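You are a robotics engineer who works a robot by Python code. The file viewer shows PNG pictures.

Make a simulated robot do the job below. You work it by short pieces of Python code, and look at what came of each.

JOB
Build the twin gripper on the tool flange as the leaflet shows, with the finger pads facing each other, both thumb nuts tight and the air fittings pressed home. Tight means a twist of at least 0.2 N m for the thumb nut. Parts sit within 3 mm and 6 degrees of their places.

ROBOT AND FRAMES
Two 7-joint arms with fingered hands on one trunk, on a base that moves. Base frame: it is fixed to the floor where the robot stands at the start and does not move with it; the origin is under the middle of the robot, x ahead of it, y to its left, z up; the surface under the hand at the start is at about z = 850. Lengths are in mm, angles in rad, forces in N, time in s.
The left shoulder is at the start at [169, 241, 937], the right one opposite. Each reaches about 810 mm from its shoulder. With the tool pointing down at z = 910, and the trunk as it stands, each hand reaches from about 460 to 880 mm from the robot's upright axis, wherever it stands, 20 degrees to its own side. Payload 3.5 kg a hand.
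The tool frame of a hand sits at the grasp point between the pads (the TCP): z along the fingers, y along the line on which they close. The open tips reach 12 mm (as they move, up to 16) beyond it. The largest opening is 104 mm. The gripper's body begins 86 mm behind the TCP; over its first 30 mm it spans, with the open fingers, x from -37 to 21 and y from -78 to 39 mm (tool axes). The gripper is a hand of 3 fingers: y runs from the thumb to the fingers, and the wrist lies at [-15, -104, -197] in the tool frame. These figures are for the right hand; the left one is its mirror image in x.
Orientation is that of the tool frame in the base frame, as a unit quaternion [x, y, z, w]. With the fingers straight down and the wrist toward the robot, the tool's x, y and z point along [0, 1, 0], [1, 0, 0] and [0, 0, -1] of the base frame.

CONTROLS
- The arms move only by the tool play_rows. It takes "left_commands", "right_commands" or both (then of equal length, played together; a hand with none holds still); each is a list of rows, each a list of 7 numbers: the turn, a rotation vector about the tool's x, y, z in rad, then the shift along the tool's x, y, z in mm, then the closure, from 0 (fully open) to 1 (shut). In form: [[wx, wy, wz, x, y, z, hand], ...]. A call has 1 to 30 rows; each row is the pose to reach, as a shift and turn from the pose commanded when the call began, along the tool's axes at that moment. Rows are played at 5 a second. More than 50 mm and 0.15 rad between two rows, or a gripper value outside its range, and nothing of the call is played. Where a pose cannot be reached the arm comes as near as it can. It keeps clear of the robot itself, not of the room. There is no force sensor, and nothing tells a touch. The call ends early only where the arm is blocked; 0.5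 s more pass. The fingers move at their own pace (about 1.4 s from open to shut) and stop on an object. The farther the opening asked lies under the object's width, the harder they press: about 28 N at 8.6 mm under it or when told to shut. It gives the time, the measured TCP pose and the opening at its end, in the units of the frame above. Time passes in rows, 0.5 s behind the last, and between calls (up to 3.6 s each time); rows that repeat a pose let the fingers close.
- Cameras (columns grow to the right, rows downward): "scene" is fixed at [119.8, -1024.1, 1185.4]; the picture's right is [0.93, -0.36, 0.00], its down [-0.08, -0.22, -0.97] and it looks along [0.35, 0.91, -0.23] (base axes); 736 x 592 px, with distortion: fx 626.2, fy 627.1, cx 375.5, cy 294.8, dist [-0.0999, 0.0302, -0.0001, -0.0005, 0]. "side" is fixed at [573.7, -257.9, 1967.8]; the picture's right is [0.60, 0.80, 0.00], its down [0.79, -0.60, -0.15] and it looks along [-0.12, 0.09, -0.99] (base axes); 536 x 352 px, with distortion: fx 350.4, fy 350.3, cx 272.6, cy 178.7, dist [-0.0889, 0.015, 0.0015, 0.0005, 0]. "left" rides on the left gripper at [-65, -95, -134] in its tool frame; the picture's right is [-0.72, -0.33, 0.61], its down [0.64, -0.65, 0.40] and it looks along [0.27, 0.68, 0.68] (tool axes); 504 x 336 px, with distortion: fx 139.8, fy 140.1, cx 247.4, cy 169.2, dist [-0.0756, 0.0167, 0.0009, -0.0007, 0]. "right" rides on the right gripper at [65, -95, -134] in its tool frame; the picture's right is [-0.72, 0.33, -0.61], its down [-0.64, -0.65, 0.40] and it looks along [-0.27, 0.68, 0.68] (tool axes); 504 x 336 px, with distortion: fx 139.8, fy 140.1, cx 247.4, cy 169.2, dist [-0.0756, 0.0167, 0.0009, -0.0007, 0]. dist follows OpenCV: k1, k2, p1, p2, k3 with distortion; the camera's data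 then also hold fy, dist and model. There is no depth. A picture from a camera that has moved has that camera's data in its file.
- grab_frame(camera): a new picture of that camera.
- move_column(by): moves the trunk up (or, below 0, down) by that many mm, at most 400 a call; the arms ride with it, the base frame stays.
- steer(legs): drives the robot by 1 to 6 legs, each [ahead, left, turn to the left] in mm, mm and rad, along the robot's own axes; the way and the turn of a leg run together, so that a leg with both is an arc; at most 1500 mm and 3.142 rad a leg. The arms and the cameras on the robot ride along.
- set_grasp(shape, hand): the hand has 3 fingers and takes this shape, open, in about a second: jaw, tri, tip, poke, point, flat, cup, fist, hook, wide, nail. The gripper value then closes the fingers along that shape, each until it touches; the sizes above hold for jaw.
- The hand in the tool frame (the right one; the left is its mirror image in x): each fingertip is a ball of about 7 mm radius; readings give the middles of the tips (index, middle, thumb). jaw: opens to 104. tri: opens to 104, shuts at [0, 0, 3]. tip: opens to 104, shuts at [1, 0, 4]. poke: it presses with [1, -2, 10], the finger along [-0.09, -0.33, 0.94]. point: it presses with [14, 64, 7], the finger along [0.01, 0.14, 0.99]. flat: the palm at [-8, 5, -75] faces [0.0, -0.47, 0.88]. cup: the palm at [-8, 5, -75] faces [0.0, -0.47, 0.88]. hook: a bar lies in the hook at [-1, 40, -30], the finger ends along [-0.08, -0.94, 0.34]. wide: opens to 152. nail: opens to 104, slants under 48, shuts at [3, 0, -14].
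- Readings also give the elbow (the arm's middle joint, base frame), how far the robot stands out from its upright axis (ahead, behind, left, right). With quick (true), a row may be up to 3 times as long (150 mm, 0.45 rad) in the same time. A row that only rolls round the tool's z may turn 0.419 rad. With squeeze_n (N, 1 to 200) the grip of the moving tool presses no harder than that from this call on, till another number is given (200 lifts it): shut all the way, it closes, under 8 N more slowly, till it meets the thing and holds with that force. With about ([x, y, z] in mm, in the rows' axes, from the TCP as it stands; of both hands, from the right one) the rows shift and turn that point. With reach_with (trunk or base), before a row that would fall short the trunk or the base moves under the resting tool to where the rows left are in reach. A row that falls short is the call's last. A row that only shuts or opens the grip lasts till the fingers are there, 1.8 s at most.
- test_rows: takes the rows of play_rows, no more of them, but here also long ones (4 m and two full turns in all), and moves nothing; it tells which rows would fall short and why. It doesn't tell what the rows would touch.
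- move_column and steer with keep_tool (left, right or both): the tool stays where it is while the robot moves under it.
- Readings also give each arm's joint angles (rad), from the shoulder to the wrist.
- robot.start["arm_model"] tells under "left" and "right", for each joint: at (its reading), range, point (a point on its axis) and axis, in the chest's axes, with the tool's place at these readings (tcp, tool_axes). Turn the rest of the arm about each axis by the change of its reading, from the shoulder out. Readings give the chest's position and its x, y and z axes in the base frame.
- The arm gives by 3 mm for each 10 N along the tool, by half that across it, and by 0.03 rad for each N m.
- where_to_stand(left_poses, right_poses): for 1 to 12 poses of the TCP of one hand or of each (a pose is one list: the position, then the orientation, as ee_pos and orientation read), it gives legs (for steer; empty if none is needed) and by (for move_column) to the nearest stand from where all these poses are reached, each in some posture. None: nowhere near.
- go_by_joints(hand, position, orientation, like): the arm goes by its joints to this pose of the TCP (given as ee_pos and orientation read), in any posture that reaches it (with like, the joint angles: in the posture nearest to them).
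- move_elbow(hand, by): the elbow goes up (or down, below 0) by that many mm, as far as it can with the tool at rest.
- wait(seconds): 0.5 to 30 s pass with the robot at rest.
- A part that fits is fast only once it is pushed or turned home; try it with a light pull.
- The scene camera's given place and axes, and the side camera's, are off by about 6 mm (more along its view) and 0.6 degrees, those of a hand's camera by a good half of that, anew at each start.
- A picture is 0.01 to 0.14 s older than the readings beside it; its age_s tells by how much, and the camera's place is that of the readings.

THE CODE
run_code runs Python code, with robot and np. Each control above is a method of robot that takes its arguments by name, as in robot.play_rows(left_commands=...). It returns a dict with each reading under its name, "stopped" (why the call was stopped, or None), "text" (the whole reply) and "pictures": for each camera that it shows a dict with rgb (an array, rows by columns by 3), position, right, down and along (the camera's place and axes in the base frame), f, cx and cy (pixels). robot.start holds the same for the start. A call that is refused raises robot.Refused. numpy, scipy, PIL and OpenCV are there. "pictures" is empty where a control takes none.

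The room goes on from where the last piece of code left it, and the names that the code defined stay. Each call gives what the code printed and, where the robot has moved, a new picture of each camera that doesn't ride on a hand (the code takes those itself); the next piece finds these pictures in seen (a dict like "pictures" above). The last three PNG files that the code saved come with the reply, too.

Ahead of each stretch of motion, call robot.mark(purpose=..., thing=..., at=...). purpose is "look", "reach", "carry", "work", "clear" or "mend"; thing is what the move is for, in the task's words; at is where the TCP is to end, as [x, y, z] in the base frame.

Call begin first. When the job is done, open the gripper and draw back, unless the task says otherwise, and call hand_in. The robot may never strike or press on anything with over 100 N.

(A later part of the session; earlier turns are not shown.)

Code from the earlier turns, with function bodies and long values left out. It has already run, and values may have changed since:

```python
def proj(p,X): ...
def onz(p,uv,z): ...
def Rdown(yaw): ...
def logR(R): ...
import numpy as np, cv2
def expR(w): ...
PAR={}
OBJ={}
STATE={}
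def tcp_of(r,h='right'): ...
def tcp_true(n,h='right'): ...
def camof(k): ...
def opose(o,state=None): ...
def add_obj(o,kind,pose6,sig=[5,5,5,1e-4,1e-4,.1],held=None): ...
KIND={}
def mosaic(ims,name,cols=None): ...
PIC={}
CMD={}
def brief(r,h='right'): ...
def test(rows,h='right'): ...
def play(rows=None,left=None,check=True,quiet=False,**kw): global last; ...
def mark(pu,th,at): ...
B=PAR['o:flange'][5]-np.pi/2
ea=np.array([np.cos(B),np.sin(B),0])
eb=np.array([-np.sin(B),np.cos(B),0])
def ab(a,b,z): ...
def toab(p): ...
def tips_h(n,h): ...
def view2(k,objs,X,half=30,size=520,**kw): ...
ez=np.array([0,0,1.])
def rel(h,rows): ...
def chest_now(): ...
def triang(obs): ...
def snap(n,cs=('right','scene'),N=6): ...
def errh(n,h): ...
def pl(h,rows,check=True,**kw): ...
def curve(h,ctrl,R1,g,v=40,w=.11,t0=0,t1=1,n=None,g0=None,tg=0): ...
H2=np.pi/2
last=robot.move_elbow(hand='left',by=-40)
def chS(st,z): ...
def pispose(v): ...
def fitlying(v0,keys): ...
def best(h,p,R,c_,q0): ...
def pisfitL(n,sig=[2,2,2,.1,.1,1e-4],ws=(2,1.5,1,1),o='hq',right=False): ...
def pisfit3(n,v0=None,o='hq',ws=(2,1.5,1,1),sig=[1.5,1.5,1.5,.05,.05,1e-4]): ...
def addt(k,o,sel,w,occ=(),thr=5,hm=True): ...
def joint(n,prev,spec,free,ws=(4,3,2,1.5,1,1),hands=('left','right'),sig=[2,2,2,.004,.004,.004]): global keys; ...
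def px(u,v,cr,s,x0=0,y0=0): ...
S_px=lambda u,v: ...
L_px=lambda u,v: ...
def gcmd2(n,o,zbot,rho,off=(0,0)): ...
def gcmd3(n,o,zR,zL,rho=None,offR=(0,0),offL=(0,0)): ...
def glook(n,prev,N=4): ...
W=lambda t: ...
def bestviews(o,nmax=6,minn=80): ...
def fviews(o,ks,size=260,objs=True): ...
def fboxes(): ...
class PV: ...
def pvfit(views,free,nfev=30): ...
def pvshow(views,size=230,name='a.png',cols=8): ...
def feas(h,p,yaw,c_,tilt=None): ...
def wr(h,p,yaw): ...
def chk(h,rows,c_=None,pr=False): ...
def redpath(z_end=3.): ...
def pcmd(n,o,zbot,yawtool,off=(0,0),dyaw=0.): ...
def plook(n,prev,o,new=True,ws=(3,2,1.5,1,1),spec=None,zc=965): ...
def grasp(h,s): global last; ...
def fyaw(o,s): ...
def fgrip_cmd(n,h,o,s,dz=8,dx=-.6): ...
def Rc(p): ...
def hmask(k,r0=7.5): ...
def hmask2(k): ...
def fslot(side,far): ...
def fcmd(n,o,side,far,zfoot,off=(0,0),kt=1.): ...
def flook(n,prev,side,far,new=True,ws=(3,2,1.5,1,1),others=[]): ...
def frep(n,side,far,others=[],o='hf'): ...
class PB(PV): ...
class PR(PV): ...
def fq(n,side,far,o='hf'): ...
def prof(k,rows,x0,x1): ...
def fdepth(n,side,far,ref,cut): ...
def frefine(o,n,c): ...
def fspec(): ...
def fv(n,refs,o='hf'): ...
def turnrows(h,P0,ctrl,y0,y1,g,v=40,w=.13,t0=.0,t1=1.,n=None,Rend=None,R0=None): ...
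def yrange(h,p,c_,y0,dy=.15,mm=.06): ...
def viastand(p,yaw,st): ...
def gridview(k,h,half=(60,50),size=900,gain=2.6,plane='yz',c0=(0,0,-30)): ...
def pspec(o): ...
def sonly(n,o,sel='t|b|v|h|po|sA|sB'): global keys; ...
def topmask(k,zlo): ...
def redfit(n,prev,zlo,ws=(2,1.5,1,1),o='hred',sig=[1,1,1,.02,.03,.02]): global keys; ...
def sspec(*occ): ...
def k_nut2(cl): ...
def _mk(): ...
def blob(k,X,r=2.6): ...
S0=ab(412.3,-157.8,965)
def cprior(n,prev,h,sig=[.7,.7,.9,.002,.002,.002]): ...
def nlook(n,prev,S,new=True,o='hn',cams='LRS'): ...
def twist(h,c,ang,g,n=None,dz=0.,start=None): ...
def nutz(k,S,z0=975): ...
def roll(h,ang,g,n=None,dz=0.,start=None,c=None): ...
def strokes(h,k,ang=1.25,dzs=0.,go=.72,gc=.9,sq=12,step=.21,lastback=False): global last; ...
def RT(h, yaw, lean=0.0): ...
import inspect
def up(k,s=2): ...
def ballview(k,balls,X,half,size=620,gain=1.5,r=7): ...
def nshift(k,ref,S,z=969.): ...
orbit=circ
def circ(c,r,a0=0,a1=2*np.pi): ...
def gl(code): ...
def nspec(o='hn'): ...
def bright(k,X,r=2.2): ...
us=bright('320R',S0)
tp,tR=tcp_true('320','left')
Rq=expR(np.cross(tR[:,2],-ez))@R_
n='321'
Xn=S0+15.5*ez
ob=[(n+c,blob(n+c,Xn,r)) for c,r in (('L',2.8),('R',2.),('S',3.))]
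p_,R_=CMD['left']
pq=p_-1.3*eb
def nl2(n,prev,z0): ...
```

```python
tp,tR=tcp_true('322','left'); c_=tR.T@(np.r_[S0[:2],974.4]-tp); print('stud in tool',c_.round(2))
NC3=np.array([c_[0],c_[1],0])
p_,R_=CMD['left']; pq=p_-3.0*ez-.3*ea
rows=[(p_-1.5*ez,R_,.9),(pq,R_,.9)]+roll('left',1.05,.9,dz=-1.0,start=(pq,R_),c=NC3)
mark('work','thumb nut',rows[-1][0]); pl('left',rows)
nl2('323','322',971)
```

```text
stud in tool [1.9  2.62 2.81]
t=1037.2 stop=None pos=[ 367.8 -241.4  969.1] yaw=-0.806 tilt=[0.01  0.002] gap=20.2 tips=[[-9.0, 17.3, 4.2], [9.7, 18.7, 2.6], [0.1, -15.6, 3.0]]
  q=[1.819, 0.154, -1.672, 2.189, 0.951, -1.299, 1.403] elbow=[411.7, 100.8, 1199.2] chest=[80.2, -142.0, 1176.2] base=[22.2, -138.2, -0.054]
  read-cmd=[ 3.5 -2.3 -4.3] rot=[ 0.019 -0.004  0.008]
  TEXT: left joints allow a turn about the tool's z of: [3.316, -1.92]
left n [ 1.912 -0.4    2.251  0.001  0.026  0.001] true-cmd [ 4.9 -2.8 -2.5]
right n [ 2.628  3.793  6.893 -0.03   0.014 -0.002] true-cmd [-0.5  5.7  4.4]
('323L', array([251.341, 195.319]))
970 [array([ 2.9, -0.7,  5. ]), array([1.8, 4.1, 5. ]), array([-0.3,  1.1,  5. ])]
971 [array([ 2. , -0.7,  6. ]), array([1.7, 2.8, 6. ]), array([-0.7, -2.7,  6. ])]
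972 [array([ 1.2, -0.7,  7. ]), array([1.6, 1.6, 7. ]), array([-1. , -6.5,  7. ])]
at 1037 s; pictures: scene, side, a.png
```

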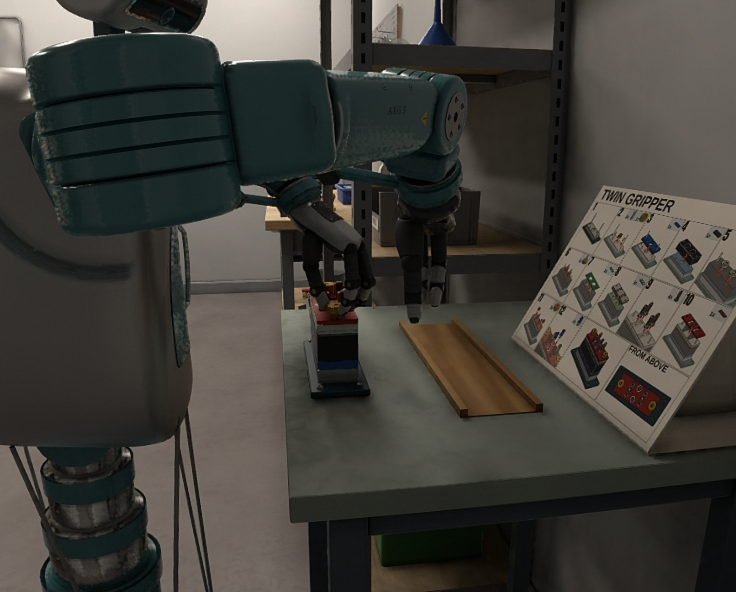

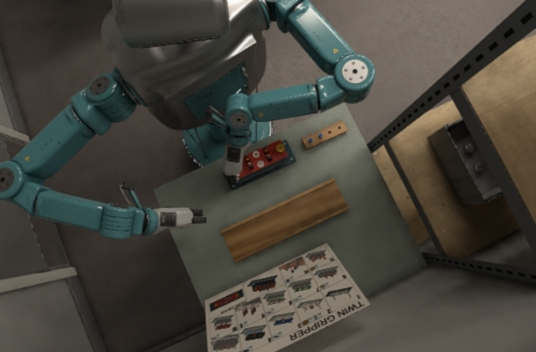

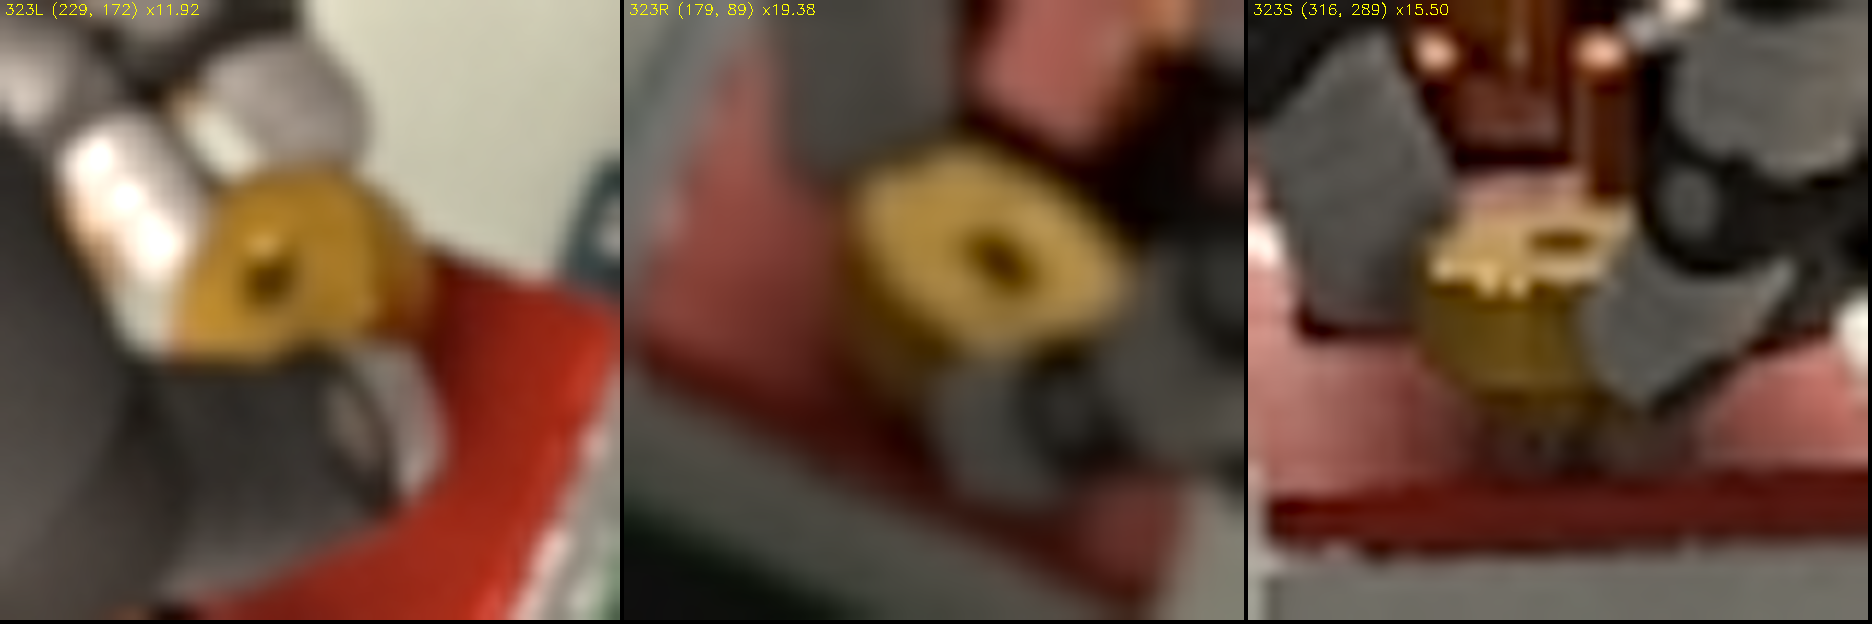

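```python
c_=chest_now()
print('right at S0',[(y,feas('right',np.r_[S0[:2],965.],y,c_)) for y in (-.3,-.1,.1,.3,.5,.7)])
for y in (.5,.1,-.1):
    print(y,robot.test_rows(right_commands=rel('right',[(np.r_[S0[:2],1010.],Rdown(B+1.2),.6),(np.r_[S0[:2],1000.],Rdown(B+.5),.6),(np.r_[S0[:2],965.],Rdown(B+.5),.6),(np.r_[S0[:2],965.],Rdown(B+y),.6)]))['text'][:260])
for o in ('fitR','fitL'): print(o,toab(opose(o)[0]),OBJ[o]['kind'])
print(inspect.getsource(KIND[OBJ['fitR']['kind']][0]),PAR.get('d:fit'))
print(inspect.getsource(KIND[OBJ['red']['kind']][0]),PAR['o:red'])
for o in ('fitR','fitL'): print(o,[(y,feas('left',opose(o)[0],y,c_)) for y in (-1.6,-1.2,-.8,-.4,0,.4)])
for a in (396,428): print(a,[(y,feas('left',ab(a,-85,975),y,c_)) for y in (-1.6,-1.2,-.8,-.4,0,.4)])
```

```text
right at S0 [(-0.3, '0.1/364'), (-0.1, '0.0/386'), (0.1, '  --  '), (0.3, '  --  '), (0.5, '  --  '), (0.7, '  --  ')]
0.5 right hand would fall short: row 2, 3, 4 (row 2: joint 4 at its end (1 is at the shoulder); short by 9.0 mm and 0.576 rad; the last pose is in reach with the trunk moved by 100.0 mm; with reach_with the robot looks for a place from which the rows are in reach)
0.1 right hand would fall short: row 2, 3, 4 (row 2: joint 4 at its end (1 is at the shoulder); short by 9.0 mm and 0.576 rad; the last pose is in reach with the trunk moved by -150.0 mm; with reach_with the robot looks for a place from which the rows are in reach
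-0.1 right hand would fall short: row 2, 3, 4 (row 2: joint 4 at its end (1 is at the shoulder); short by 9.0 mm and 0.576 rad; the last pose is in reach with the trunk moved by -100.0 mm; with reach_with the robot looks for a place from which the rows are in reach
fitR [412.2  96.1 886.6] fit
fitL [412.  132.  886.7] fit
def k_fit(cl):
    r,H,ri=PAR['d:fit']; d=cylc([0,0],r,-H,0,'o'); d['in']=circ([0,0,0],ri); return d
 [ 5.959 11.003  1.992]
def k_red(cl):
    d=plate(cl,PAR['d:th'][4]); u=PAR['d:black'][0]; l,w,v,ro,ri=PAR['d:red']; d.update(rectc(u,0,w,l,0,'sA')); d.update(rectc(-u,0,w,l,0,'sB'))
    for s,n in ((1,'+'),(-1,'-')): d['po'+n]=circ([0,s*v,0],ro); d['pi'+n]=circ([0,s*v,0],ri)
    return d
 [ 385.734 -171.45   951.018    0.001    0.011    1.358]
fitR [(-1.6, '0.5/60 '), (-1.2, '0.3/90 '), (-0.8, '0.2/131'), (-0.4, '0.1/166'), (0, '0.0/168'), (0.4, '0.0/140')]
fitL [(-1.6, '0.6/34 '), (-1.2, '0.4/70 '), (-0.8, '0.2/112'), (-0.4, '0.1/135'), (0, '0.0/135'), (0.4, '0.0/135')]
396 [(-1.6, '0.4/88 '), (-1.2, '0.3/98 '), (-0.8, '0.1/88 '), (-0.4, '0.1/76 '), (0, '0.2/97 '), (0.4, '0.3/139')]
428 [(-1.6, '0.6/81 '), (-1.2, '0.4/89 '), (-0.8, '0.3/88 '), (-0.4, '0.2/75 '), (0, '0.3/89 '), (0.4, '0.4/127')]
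at 1037 s; pictures: scene, side
```

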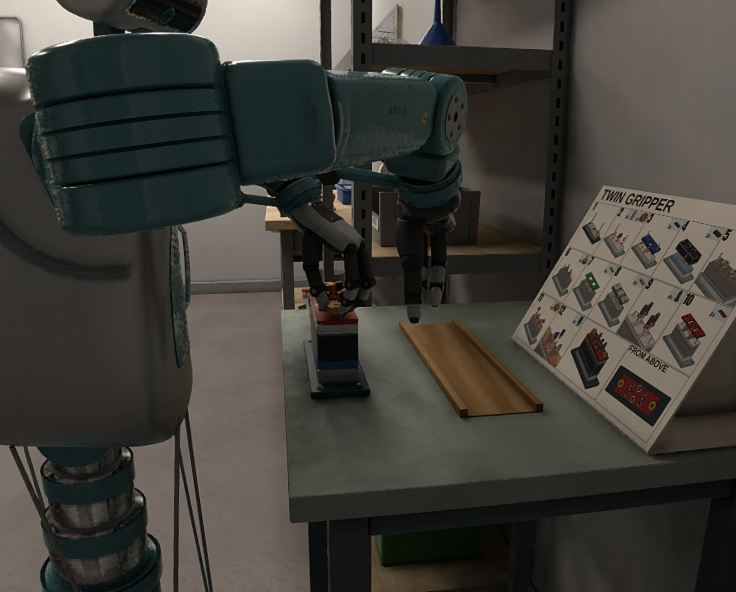

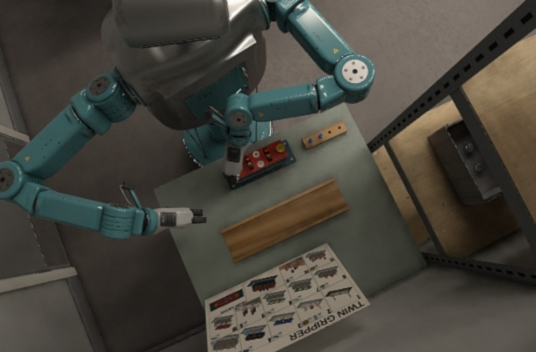

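```python
tp,tR=tcp_true('320','right'); print(errh('320','right'),logR(tR@STATE['320']['cmds']['right'][1].T))
Rw=RT('right',H2,.14); TB=np.array([14,63,0.])
tgt=np.r_[S0[:2],998.]+25*ea
eR_=logR(tR@STATE['320']['cmds']['right'][1].T)
RqR=expR(-eR_)@Rw; pR=tgt-Rw@TB-np.array([-2,1,2.])
rowsR=curve('right',[ab(470,-290,1025),pR+20*ez,pR],RqR,0,v=25,t0=0,t1=.8)
p_,R_=CMD['left']; PLW=ab(415,-35,1022); RLW=expR([-.025,0,0])@Rdown(B-.35)
pre=[(p_,R_,.7),(p_+12*ez,R_,.7)]; sv_=CMD['left']; CMD['left']=pre[-1][:2]
rowsL=pre+curve('left',[p_+55*ez,PLW+8*ez-60*eb,PLW],RLW,.7,v=30,t0=.3); CMD['left']=sv_
rowsR=[(CMD['right'][0],CMD['right'][1],0)]*3+rowsR
print(len(rowsL),len(rowsR)); chk('left',rowsL); chk('right',rowsR)
OFFR=pR-tgt
orb=orbit(S0,24,14,0,1,963,963,OFFR,RqR); print(test(rowsR+[(orb[0][0],RqR,0)]+orb[:15]))
for a_,b_ in zip(rowsL+[rowsL[-1]]*9,rowsR): print(toab(a_[0]).round(),toab(b_[0]+b_[1]@TB).round())
```

```text
[-1.183  3.325  2.364] [-0.018  0.009 -0.017]
8 10
left 8 steps [28.44  0.07] err 0.0 marg 0.08 shelf 80 q [ 1.93  0.58 -1.57  2.43  1.12 -1.37  1.43] elbow [ 326.  300. 1227.]
right 10 steps [21.23  0.09] err 0.0 marg 0.28 shelf 460 q [ 1.58  1.   -1.25  2.22  1.73 -1.26 -0.22] elbow [ 388. -562. 1156.]
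True
[ 407. -156.  973.] [ 505. -272. 1015.]
[ 407. -156.  985.] [ 505. -272. 1015.]
[ 407. -154.  999.] [ 505. -272. 1015.]
[ 409. -133. 1018.] [ 498. -262. 1016.]
[ 412. -106. 1025.] [ 484. -242. 1017.]
[ 414.  -78. 1026.] [ 471. -222. 1017.]
[ 415.  -49. 1024.] [ 458. -202. 1016.]
[ 415.  -35. 1022.] [ 447. -183. 1012.]
[ 415.  -35. 1022.] [ 440. -164. 1006.]
[ 415.  -35. 1022.] [ 438. -158.  997.]
at 1037 s; pictures: scene, side
```

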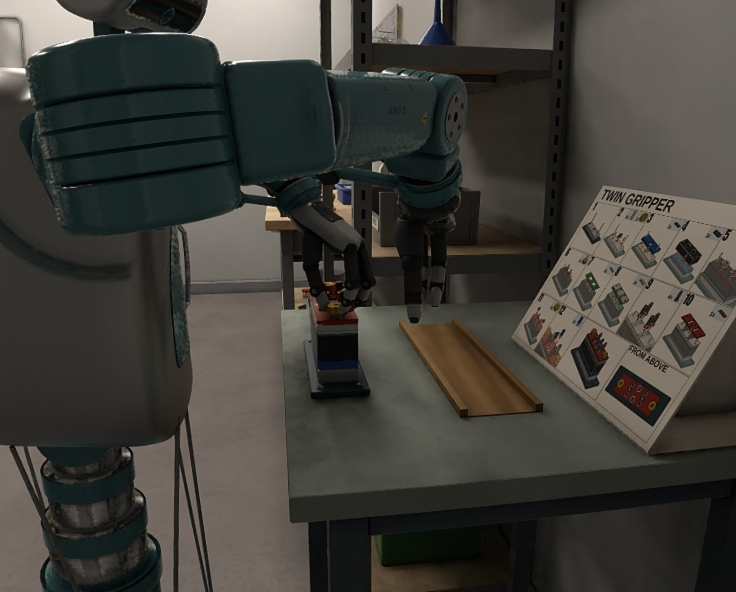

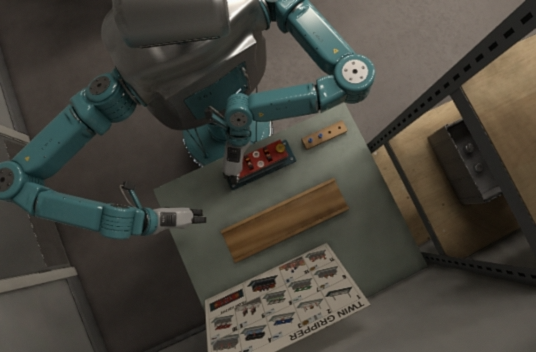

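```python
tgt=np.r_[S0[:2],984.]+25*ea; pR=tgt-Rw@TB-np.array([-2,1,2.]); OFFR=pR-tgt
rowsR=[(CMD['right'][0],CMD['right'][1],0)]*2+curve('right',[ab(470,-290,1025),pR+30*ez,pR],RqR,0,v=24,t0=0,t1=.8)
mark('reach','thumb nut',pR)
grasp('right','point')
play(rowsR,left=rowsL,check=False,quiet=True); brief(last,'left'); brief(last)
snap('324',('left','right','scene'),N=10); n='324'
add_obj('nr','nut',np.r_[S0[:2],970.3,0,0,0],[.3,.3,1,1e-3,1e-3,1e-4])
cprior(n,'322','left',[2,2,2,.005,.005,.004]); cprior(n,'320','right',[2,2,2,.005,.005,.004])
joint(n,None,nspec('nr'),[],ws=(3,2,1.5,1))
tb=tips_h(n,'right'); print('index',(toab(tb[0])-toab(S0)).round(1),nutz('324S',S0,970))
X0=np.r_[S0[:2],968]
mosaic([view2(n+c,['nr','red'],X0+6*ez+8*ea,half=hh,size=620,pts=False,gain=g) for c,hh,g in (('L',34,1.6),('R',34,1.2),('S',30,1.9))],'a.png',3)
```

```text
1038.8 [[13.3, 64.0, -0.6], [-9.2, -7.8, -51.9], [17.6, 33.8, -26.7]]
t=1041.9 stop=None pos=[ 399.4 -125.9 1019.8] yaw=-0.559 tilt=[-0.004 -0.009] gap=31.4 tips=[[-8.5, 23.0, 3.9], [9.1, 23.4, 3.4], [-0.5, -23.1, 3.4]]
  q=[1.925, 0.555, -1.585, 2.409, 1.117, -1.372, 1.431] elbow=[379.8, 217.6, 1228.2] chest=[78.6, -142.1, 1178.4] base=[22.1, -138.2, -0.054]
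  read-cmd=[ 1.3 -3.4 -2.2] rot=[0.016 0.004 0.006]
  TEXT: left joints allow a turn about the tool's z of: [4.189, -2.618] | right joints allow a turn about the tool's z of: [0.698, -3.142]
t=1041.9 stop=None pos=[ 393.3 -309.   989.8] yaw=1.356 tilt=[-0.017 -0.117] gap=95.7 tips=[[13.4, 62.2, 0.1], [-9.6, -7.4, -57.3], [16.9, 31.0, -27.0]]
  q=[1.983, 1.014, -1.787, 2.236, 1.798, -0.974, -0.248] elbow=[249.6, -635.8, 1218.7] chest=[78.6, -142.1, 1178.4] base=[22.1, -138.2, -0.054]
  read-cmd=[-2.8  3.2 -1. ] rot=[ 0.002 -0.004 -0.016]
  TEXT: left joints allow a turn about the tool's z of: [4.189, -2.618] | right joints allow a turn about the tool's z of: [0.698, -3.142]
left n [ 1.684 -0.698  1.239  0.012  0.009  0.007] true-cmd [ 3.4 -3.6 -0.7]
right n [ 2.231 -0.423  2.839 -0.016  0.01   0.002] true-cmd [0.5 2.7 2.1]
index [27.5  1.4 19.4] 969.41
at 1042 s; pictures: scene, side, a.png
```

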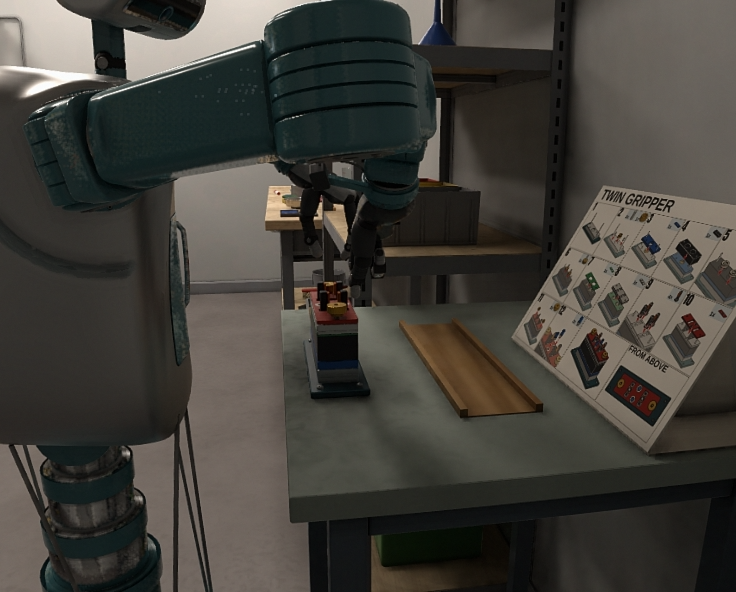

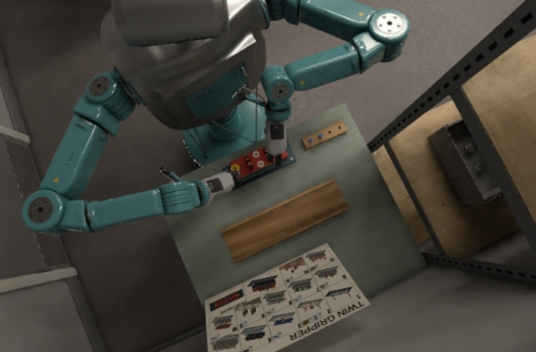

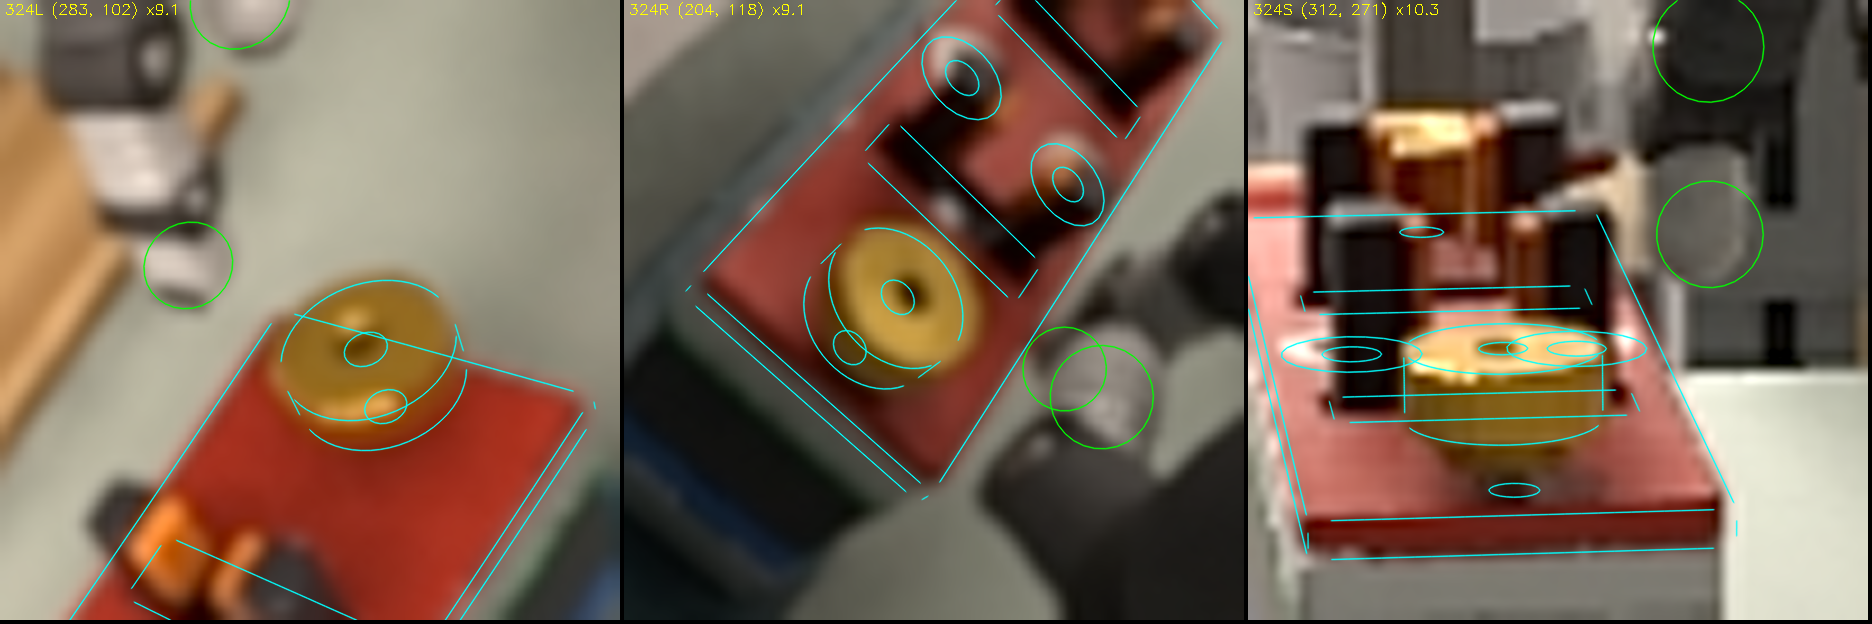

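```python
joint(n,None,nspec('nr')+[('R','nr','ot|in|ob|os'),('L','nr','ot|in|ob|os')],[],ws=(2,1.5,1))
tb=tips_h(n,'right'); print('index',(toab(tb[0])-toab(S0)).round(1))
T0=tb[0].copy(); T0+=(26.3-(toab(T0)-toab(S0))[0])*ea
pR,RqR=CMD['right']; OFFR=pR-T0; TIP0=np.array(last['right_fingertips'][0])
d=toab(T0)-toab(S0); th_=np.arctan2(d[1],d[0])
dn=[(np.r_[S0[:2],z]+r*(np.cos(th_)*ea+np.sin(th_)*eb)+OFFR,RqR,0) for z,r in ((977,25.5),(968,24.5),(963.3,23))]
rows=dn+orbit(S0,23,14.4,th_,2+th_/2/np.pi,963.3,962.8,OFFR,RqR,per=21,ent=3)
print(len(rows))
mark('work','thumb nut',rows[-1][0]); play(rows,quiet=True)
def nr_look(n,prev):
    snap(n,('scene','right','left'),N=10)
    print(np.round(np.array(last['right_fingertips'][0])-TIP0,1),(toab(tcp_of(last,'right')[0])-toab(CMD['right'][0])).round(1),[nutz(k+'S',S0,968) for k in ('324',prev,n)])
    mosaic([view2(m+c,[],X0,half=hh,size=480,lines=False,gain=g) for m in (prev,n) for c,hh,g in (('L',24,1.8),('R',24,1.3),('S',20,1.9))],'a.png',3)
nr_look('325','324')
```

```text
left n [ 1.719 -0.799  1.069  0.013  0.009  0.007] true-cmd [ 3.4 -3.7 -0.9]
right n [ 1.333 -0.596  1.662 -0.014  0.002 -0.004] true-cmd [-0.4  2.6  0.9]
index [27.1  1.2 18.4]
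45
[-2.8 -3.   1.1] [ 0.5  3.4 -1.7] [969.41, 969.41, 967.97]
at 1052 s; pictures: scene, side, a.png
```

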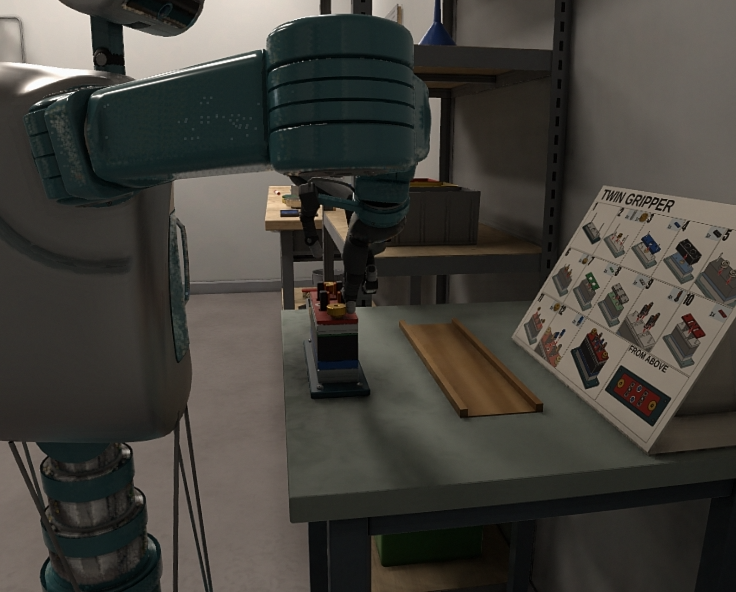

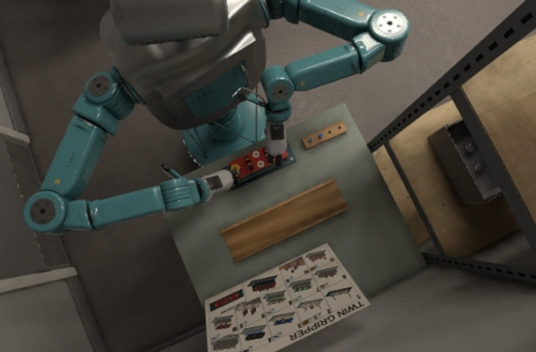

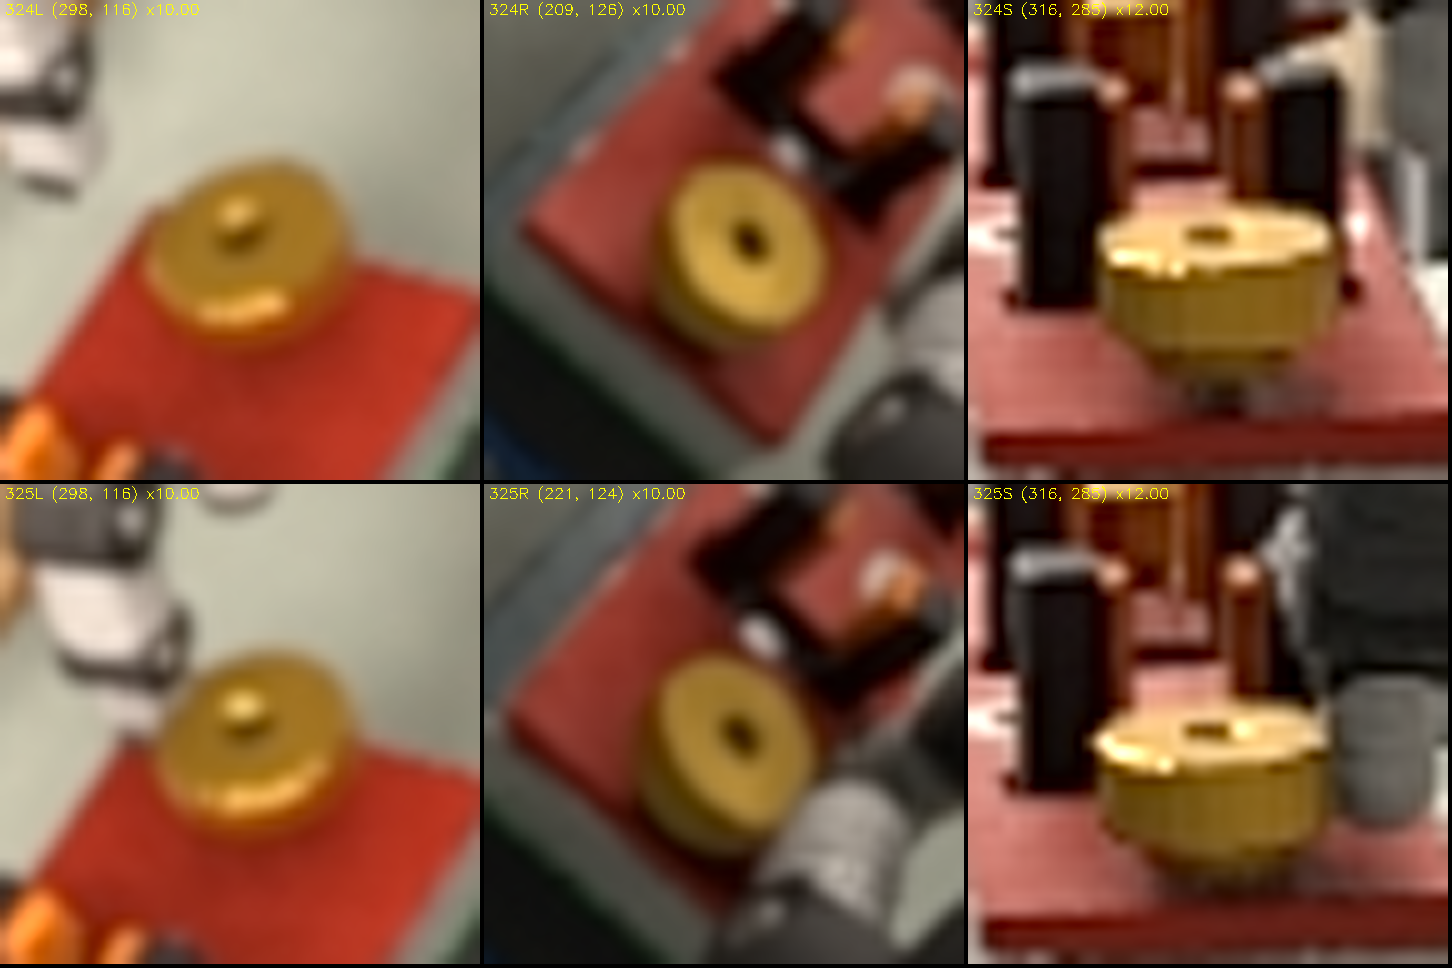

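```python
rows=orbit(S0,14.4,14.2,0,2,962.8,962.3,OFFR,RqR,per=22)
mark('work','thumb nut',rows[-1][0]); play(rows,quiet=True)
nr_look('326','325')
cs=camof('326S'); v=S0-ab(334,-975,965); v[2]=0; v/=np.linalg.norm(v)
print('collar front edge at seat',proj(cs,np.r_[S0[:2],951.3]-8.5*v)[0],'top centre at 966.3',proj(cs,np.r_[S0[:2],966.3])[0])
for k in ('324S','325S','326S'): print(k,(PIC[k]['f32'][300:324,335:340]).mean(1)[:,1].round().astype(int),(PIC[k]['f32'][300:324,335:340]).mean(1)[:,2].round().astype(int))
```

```text
[-3.  -5.8  2. ] [0.2 2.4 0.4] [969.41, 967.97, 966.4]
collar front edge at seat [336.336 319.483] top centre at 966.3 [336.22  307.092]
324S [ 35  43  80 102  65  87 111  47  37  39  39  39  39  41  24  23  19  12  10   5   8  11  11  10] [26 27 51 65 26 46 71 11  3  7  7  7  8 12  1  5  7  6  7  3  6  8  7  6]
325S [ 35  39  42  75  98  74  83 107  58  37  39  40  39  39  39  32  21  16   9   5   8  11  10  10] [27 29 27 47 62 36 42 66 21  3  7  8  8  8 10  8  3  5  3  2  5  7  7  6]
326S [ 35  38  38  52  87 102  73  63 108  73  35  38  39  39  39  41  34  20  16   2   6  10  10  10] [27 31 30 37 59 65 37 24 69 35  1  6  7  7  7 11  9  2  5  0  3  7  6  6]
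at 1062 s; pictures: scene, side, a.png
```

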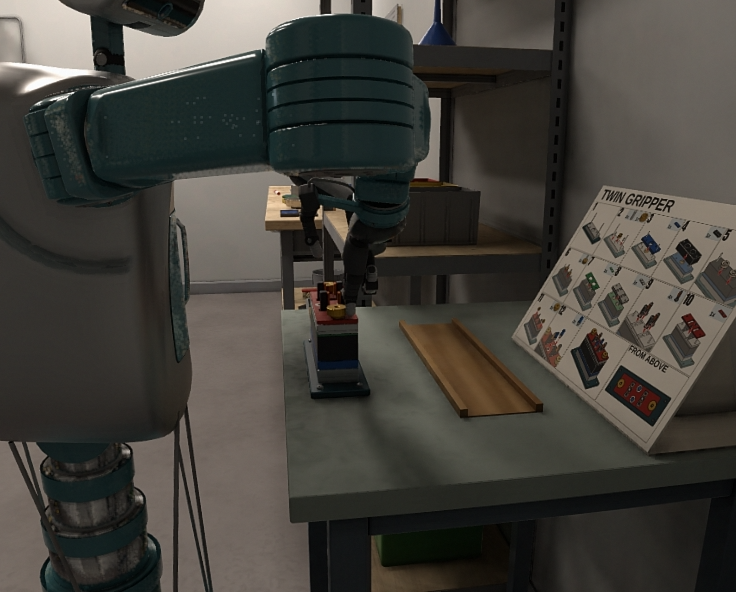

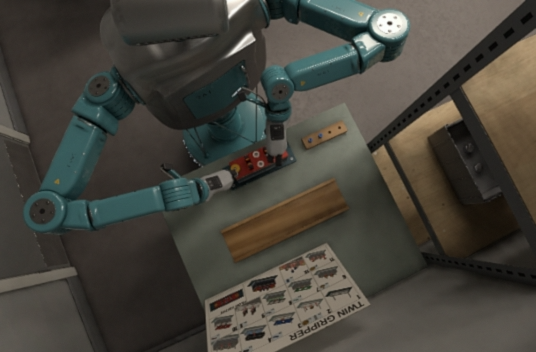

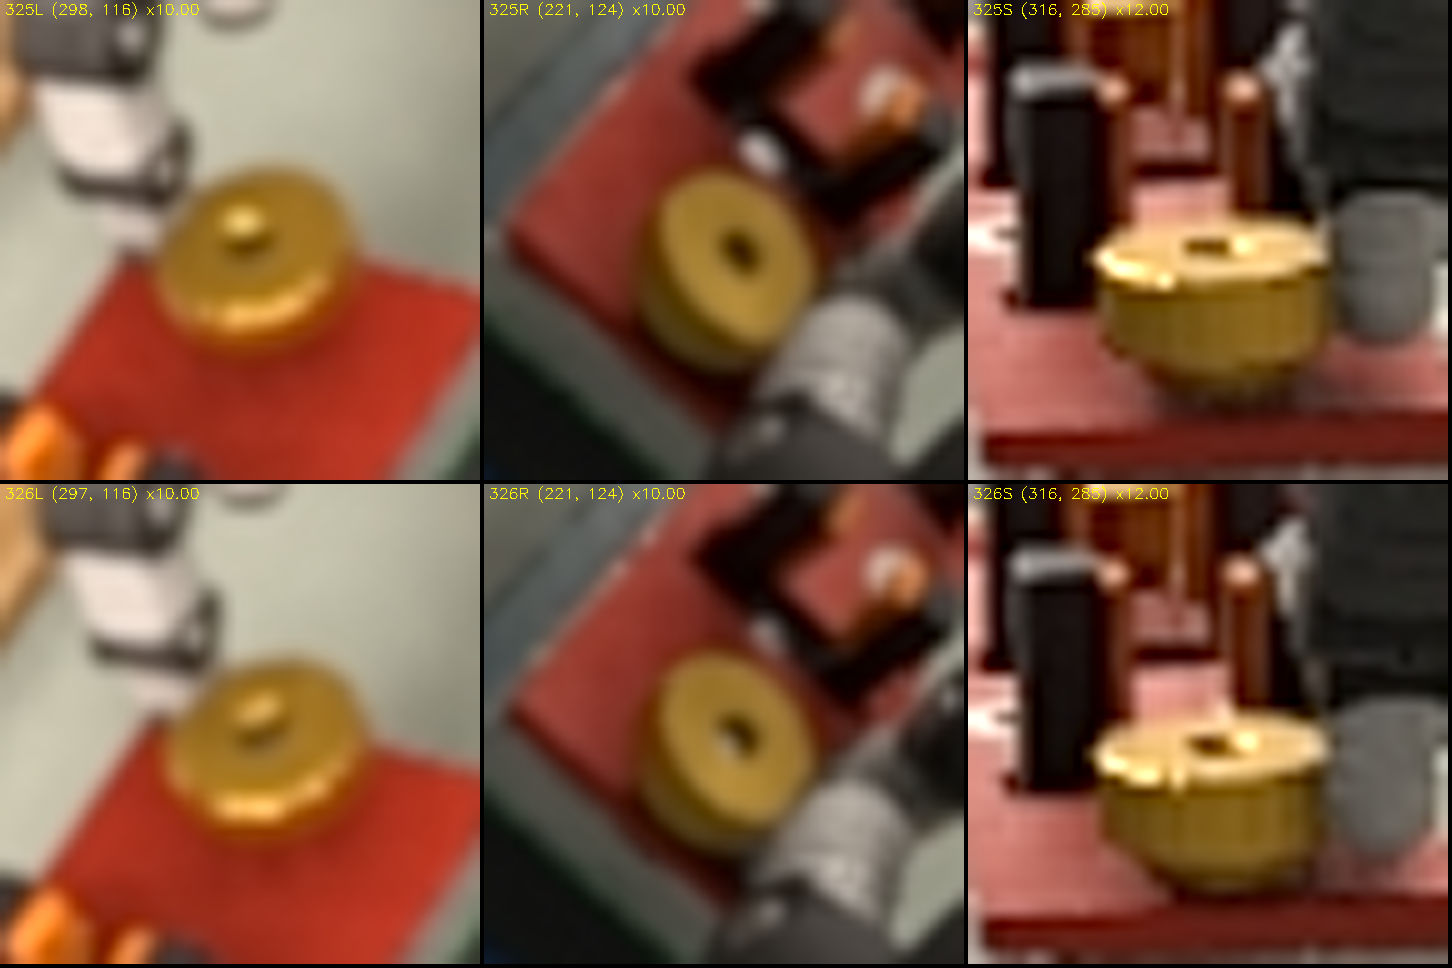

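```python
e0=toab(STATE['324']['right'][0])-toab(STATE['324']['cmds']['right'][0]); th_=0; r_=14.2
for i in range(8):
    rows=orbit(S0,r_,14.6,th_,.25,962.3,962.3,OFFR,RqR,per=20); r_=14.6; th_-=np.pi/2
    mark('work','thumb nut',rows[-1][0]); play(rows,quiet=True,check=False)
    p,R=tcp_of(last,'right'); df=np.array(last['right_fingertips'][0])-TIP0; da=toab(p)-toab(CMD['right'][0])-e0
    dd=PAR['n:324:right']; ball=p+dd[:3]+expR(dd[3:])@R@np.array(last['right_fingertips'][0]); bb=toab(ball)-toab(S0)-[.8,0,0]
    lag=(np.arctan2(bb[1],bb[0])-th_+np.pi)%(2*np.pi)-np.pi
    snap('327%d'%i,('scene',),N=8)
    print(round(np.degrees(th_)),df.round(1),da.round(1),bb.round(1),'lag',round(np.degrees(lag)),nutz('327%dS'%i,S0,968))
    if np.linalg.norm(da[:2])>4 or lag>.62: break
mosaic([view2('327%dS'%j,[],X0,half=20,size=400,lines=False,gain=1.9) for j in range(i+1)],'a.png',4)
```

```text
-90 [ 2.3 -3.6  0.8] [ 4.  -3.3 -0.8] [  2.3 -21.4  -3.9] lag 6 962.73
at 1063 s; pictures: scene, side, a.png
```

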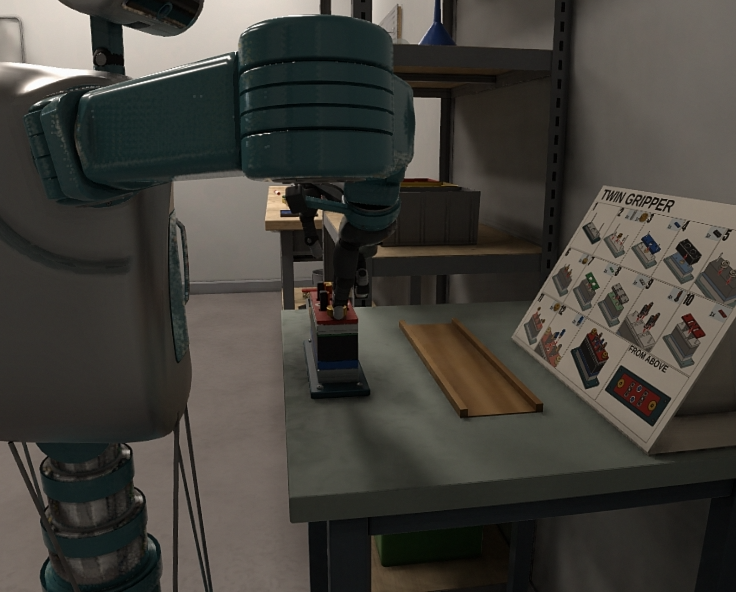

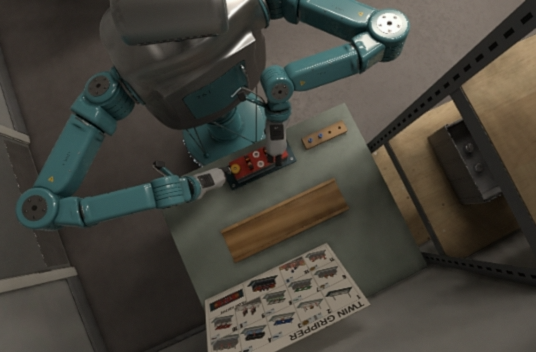

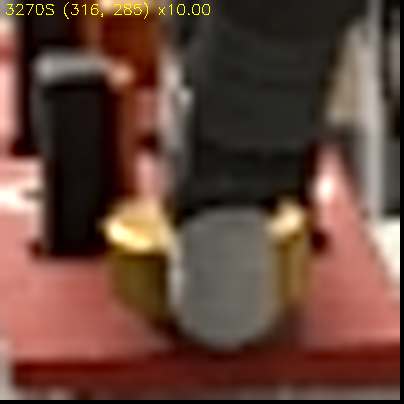

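```python
def quarters(k,tag):
    global th_
    out=[]
    for i in range(k):
        rows=orbit(S0,14.6,14.6,th_,.25,962.5,962.5,OFFR,RqR,per=20); th_-=np.pi/2
        mark('work','thumb nut',rows[-1][0]); play(rows,quiet=True,check=False)
        p,R=tcp_of(last,'right'); df=np.array(last['right_fingertips'][0])-TIP0; da=toab(p)-toab(CMD['right'][0])-e0
        dd=PAR['n:324:right']; ball=p+dd[:3]+expR(dd[3:])@R@np.array(last['right_fingertips'][0]); bb=toab(ball)-toab(S0)-[.8,0,0]
        lag=(np.arctan2(bb[1],bb[0])-th_+np.pi)%(2*np.pi)-np.pi
        snap(tag+'%d'%i,('scene',),N=8); out.append(tag+'%dS'%i)
        print(round(np.degrees(th_)),df.round(1),da.round(1),bb.round(1),'lag',round(np.degrees(lag)),nutz(out[-1],S0,968))
        if np.linalg.norm(da[:2])>8 or lag>.6: break
    mosaic([view2(k_,[],X0,half=20,size=400,lines=False,gain=1.9) for k_ in out],'a.png',4)
quarters(6,'328')
```

```text
-180 [ 1.4  7.3 -3.3] [ 1.1  0.3 -1.7] [-15.    8.   -1.7] lag -28 966.47
-270 [-0.8  3.  -0.5] [-0.4  0.9  0.3] [ 0.1 18.5 -2. ] lag 0 962.95
-360 [-2.4 -6.8  1.9] [ 2.2 -1.2 -0.1] [19.7 -8.1 -3.4] lag -22 966.14
-450 [ 2.7 -5.   1.2] [ 2.3 -2.5 -1.7] [  0.1 -22.1  -4.9] lag 0 958.64
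-540 [ 1.4  5.5 -2.9] [-0.   0.2 -1.5] [-16.1   6.   -1.7] lag -20 966.18
-630 [-1.2  2.9 -1.2] [-0.8  0.7 -0.2] [ 0.1 18.3 -1.8] lag 0 963.27
at 1073 s; pictures: scene, side, a.png
```

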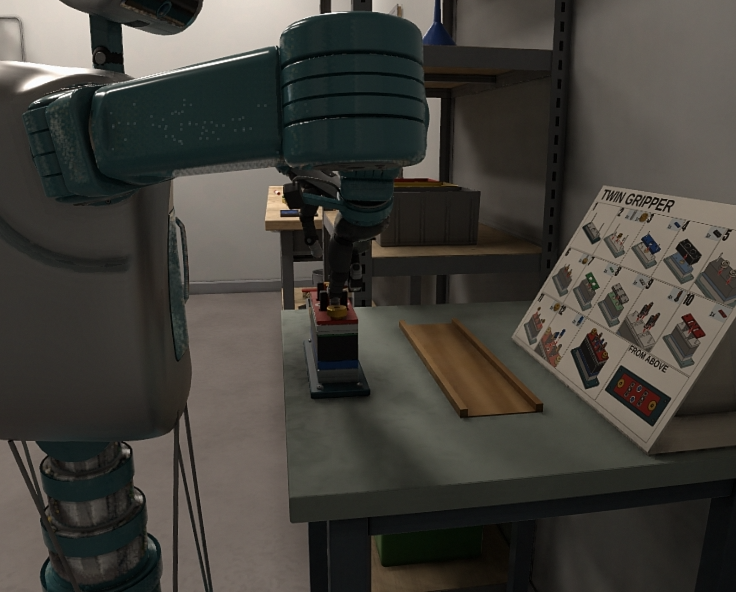

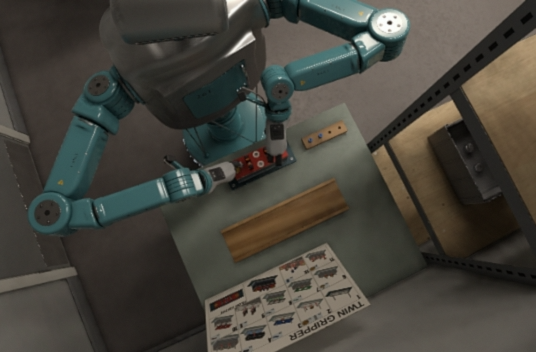

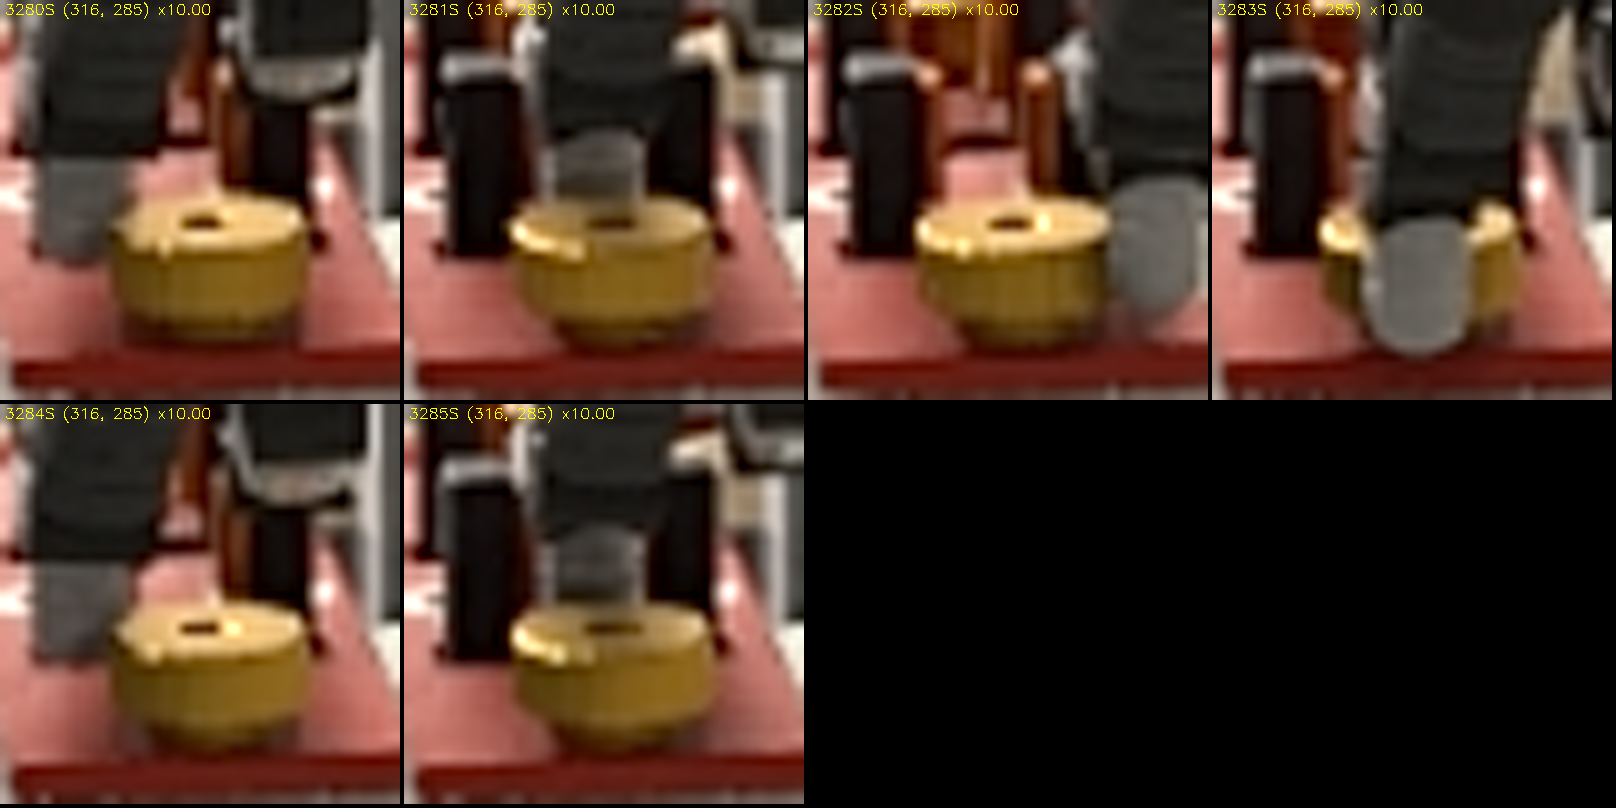

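```python
for k in ('324S','325S','326S','3280S','3281S','3282S','3284S','3285S'): 
    a=PIC[k]['f32']; print('%6s'%k,(a[301:328,336:341]).mean(1)[:,1].round().astype(int))
print()
for k in ('324S','325S','326S','3280S','3281S','3282S','3284S','3285S'): 
    a=PIC[k]['f32']; print('%6s'%k,(a[310:330,334:340]).mean(1)[:,0].round().astype(int),(a[317:330,322:328]).mean(1)[:,0].round().astype(int))
mosaic([view2(k,[],X0-5*ez,half=14,size=460,lines=False,gain=2.6) for k in ('324S','326S','3282S','3284S')],'a.png',4)
```

```text
324S [ 32  76 106  79  92 110  43  38  40  40  40  39  41  23  23  20  14  13   8   8  11  11  10  21  50  54  54]
  325S [ 28  31  69 101  88  88 107  54  38  41  41  41  41  40  31  22  16   8   5   8  10  10   9  21  49  52  53]
  326S [ 28  28  41  82 102  89  73 107  70  35  38  39  39  39  41  34  20  16   2   6  10  10   9  20  49  53  53]
 3280S [ 27  26  35  69  97  89  60 105  76  31  37  39  39  39  40  32  18  18   4   7  10  10   9  20  49  53  52]
 3281S [26 22 22 27 40 36 25 48 41 34 38 40 40 40 41 33 18 18  7  4 10 10 10 19 48 53 52]
 3282S [ 28  28  35  56  94  94  74 104  87  37  33  35  36  36  37  33  23  21   9   2  11  10  10  19  48  52  52]
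 3284S [27 26 32 54 92 94 79 99 86 41 34 38 38 38 38 38 26 19  8  5 10 10 10 18 47 51 52]
 3285S [26 21 21 25 40 42 27 45 42 34 36 38 38 38 39 38 25 17  8  4 10 10 11 17 47 52 52]

  324S [58 58 58 59 40 37 31 23 22 24 36 44 43 36 34 55 56 55 55 55] [86 88 91 81 45 45 40 36 51 57 55 55 54]
  325S [57 57 57 56 56 48 35 27 20 22 34 42 42 35 33 54 55 54 54 54] [84 86 89 77 44 44 39 35 50 57 55 54 54]
  326S [55 56 57 57 57 58 50 34 29 19 31 41 41 35 33 55 56 54 54 54] [84 85 88 77 44 44 39 35 50 56 55 54 54]
 3280S [50 53 55 55 54 55 45 30 30 23 33 42 41 35 32 54 55 54 53 53] [59 56 54 48 42 43 38 35 50 56 54 54 53]
 3281S [54 54 57 58 58 59 50 33 31 25 29 42 42 36 33 54 55 53 53 54] [80 81 84 75 43 43 39 36 51 56 54 54 54]
 3282S [67 51 53 53 53 54 49 37 34 26 25 40 41 36 34 54 55 54 54 54] [83 84 85 78 44 43 39 32 47 56 54 54 54]
 3284S [64 50 52 52 52 53 53 40 32 27 30 41 42 37 35 55 55 54 53 54] [59 56 55 55 41 42 38 31 46 55 53 53 53]
 3285S [55 50 52 53 53 53 54 40 31 26 29 41 42 38 34 55 55 53 53 54] [80 80 82 81 45 42 38 32 47 56 54 53 54]
at 1073 s; pictures: a.png
```

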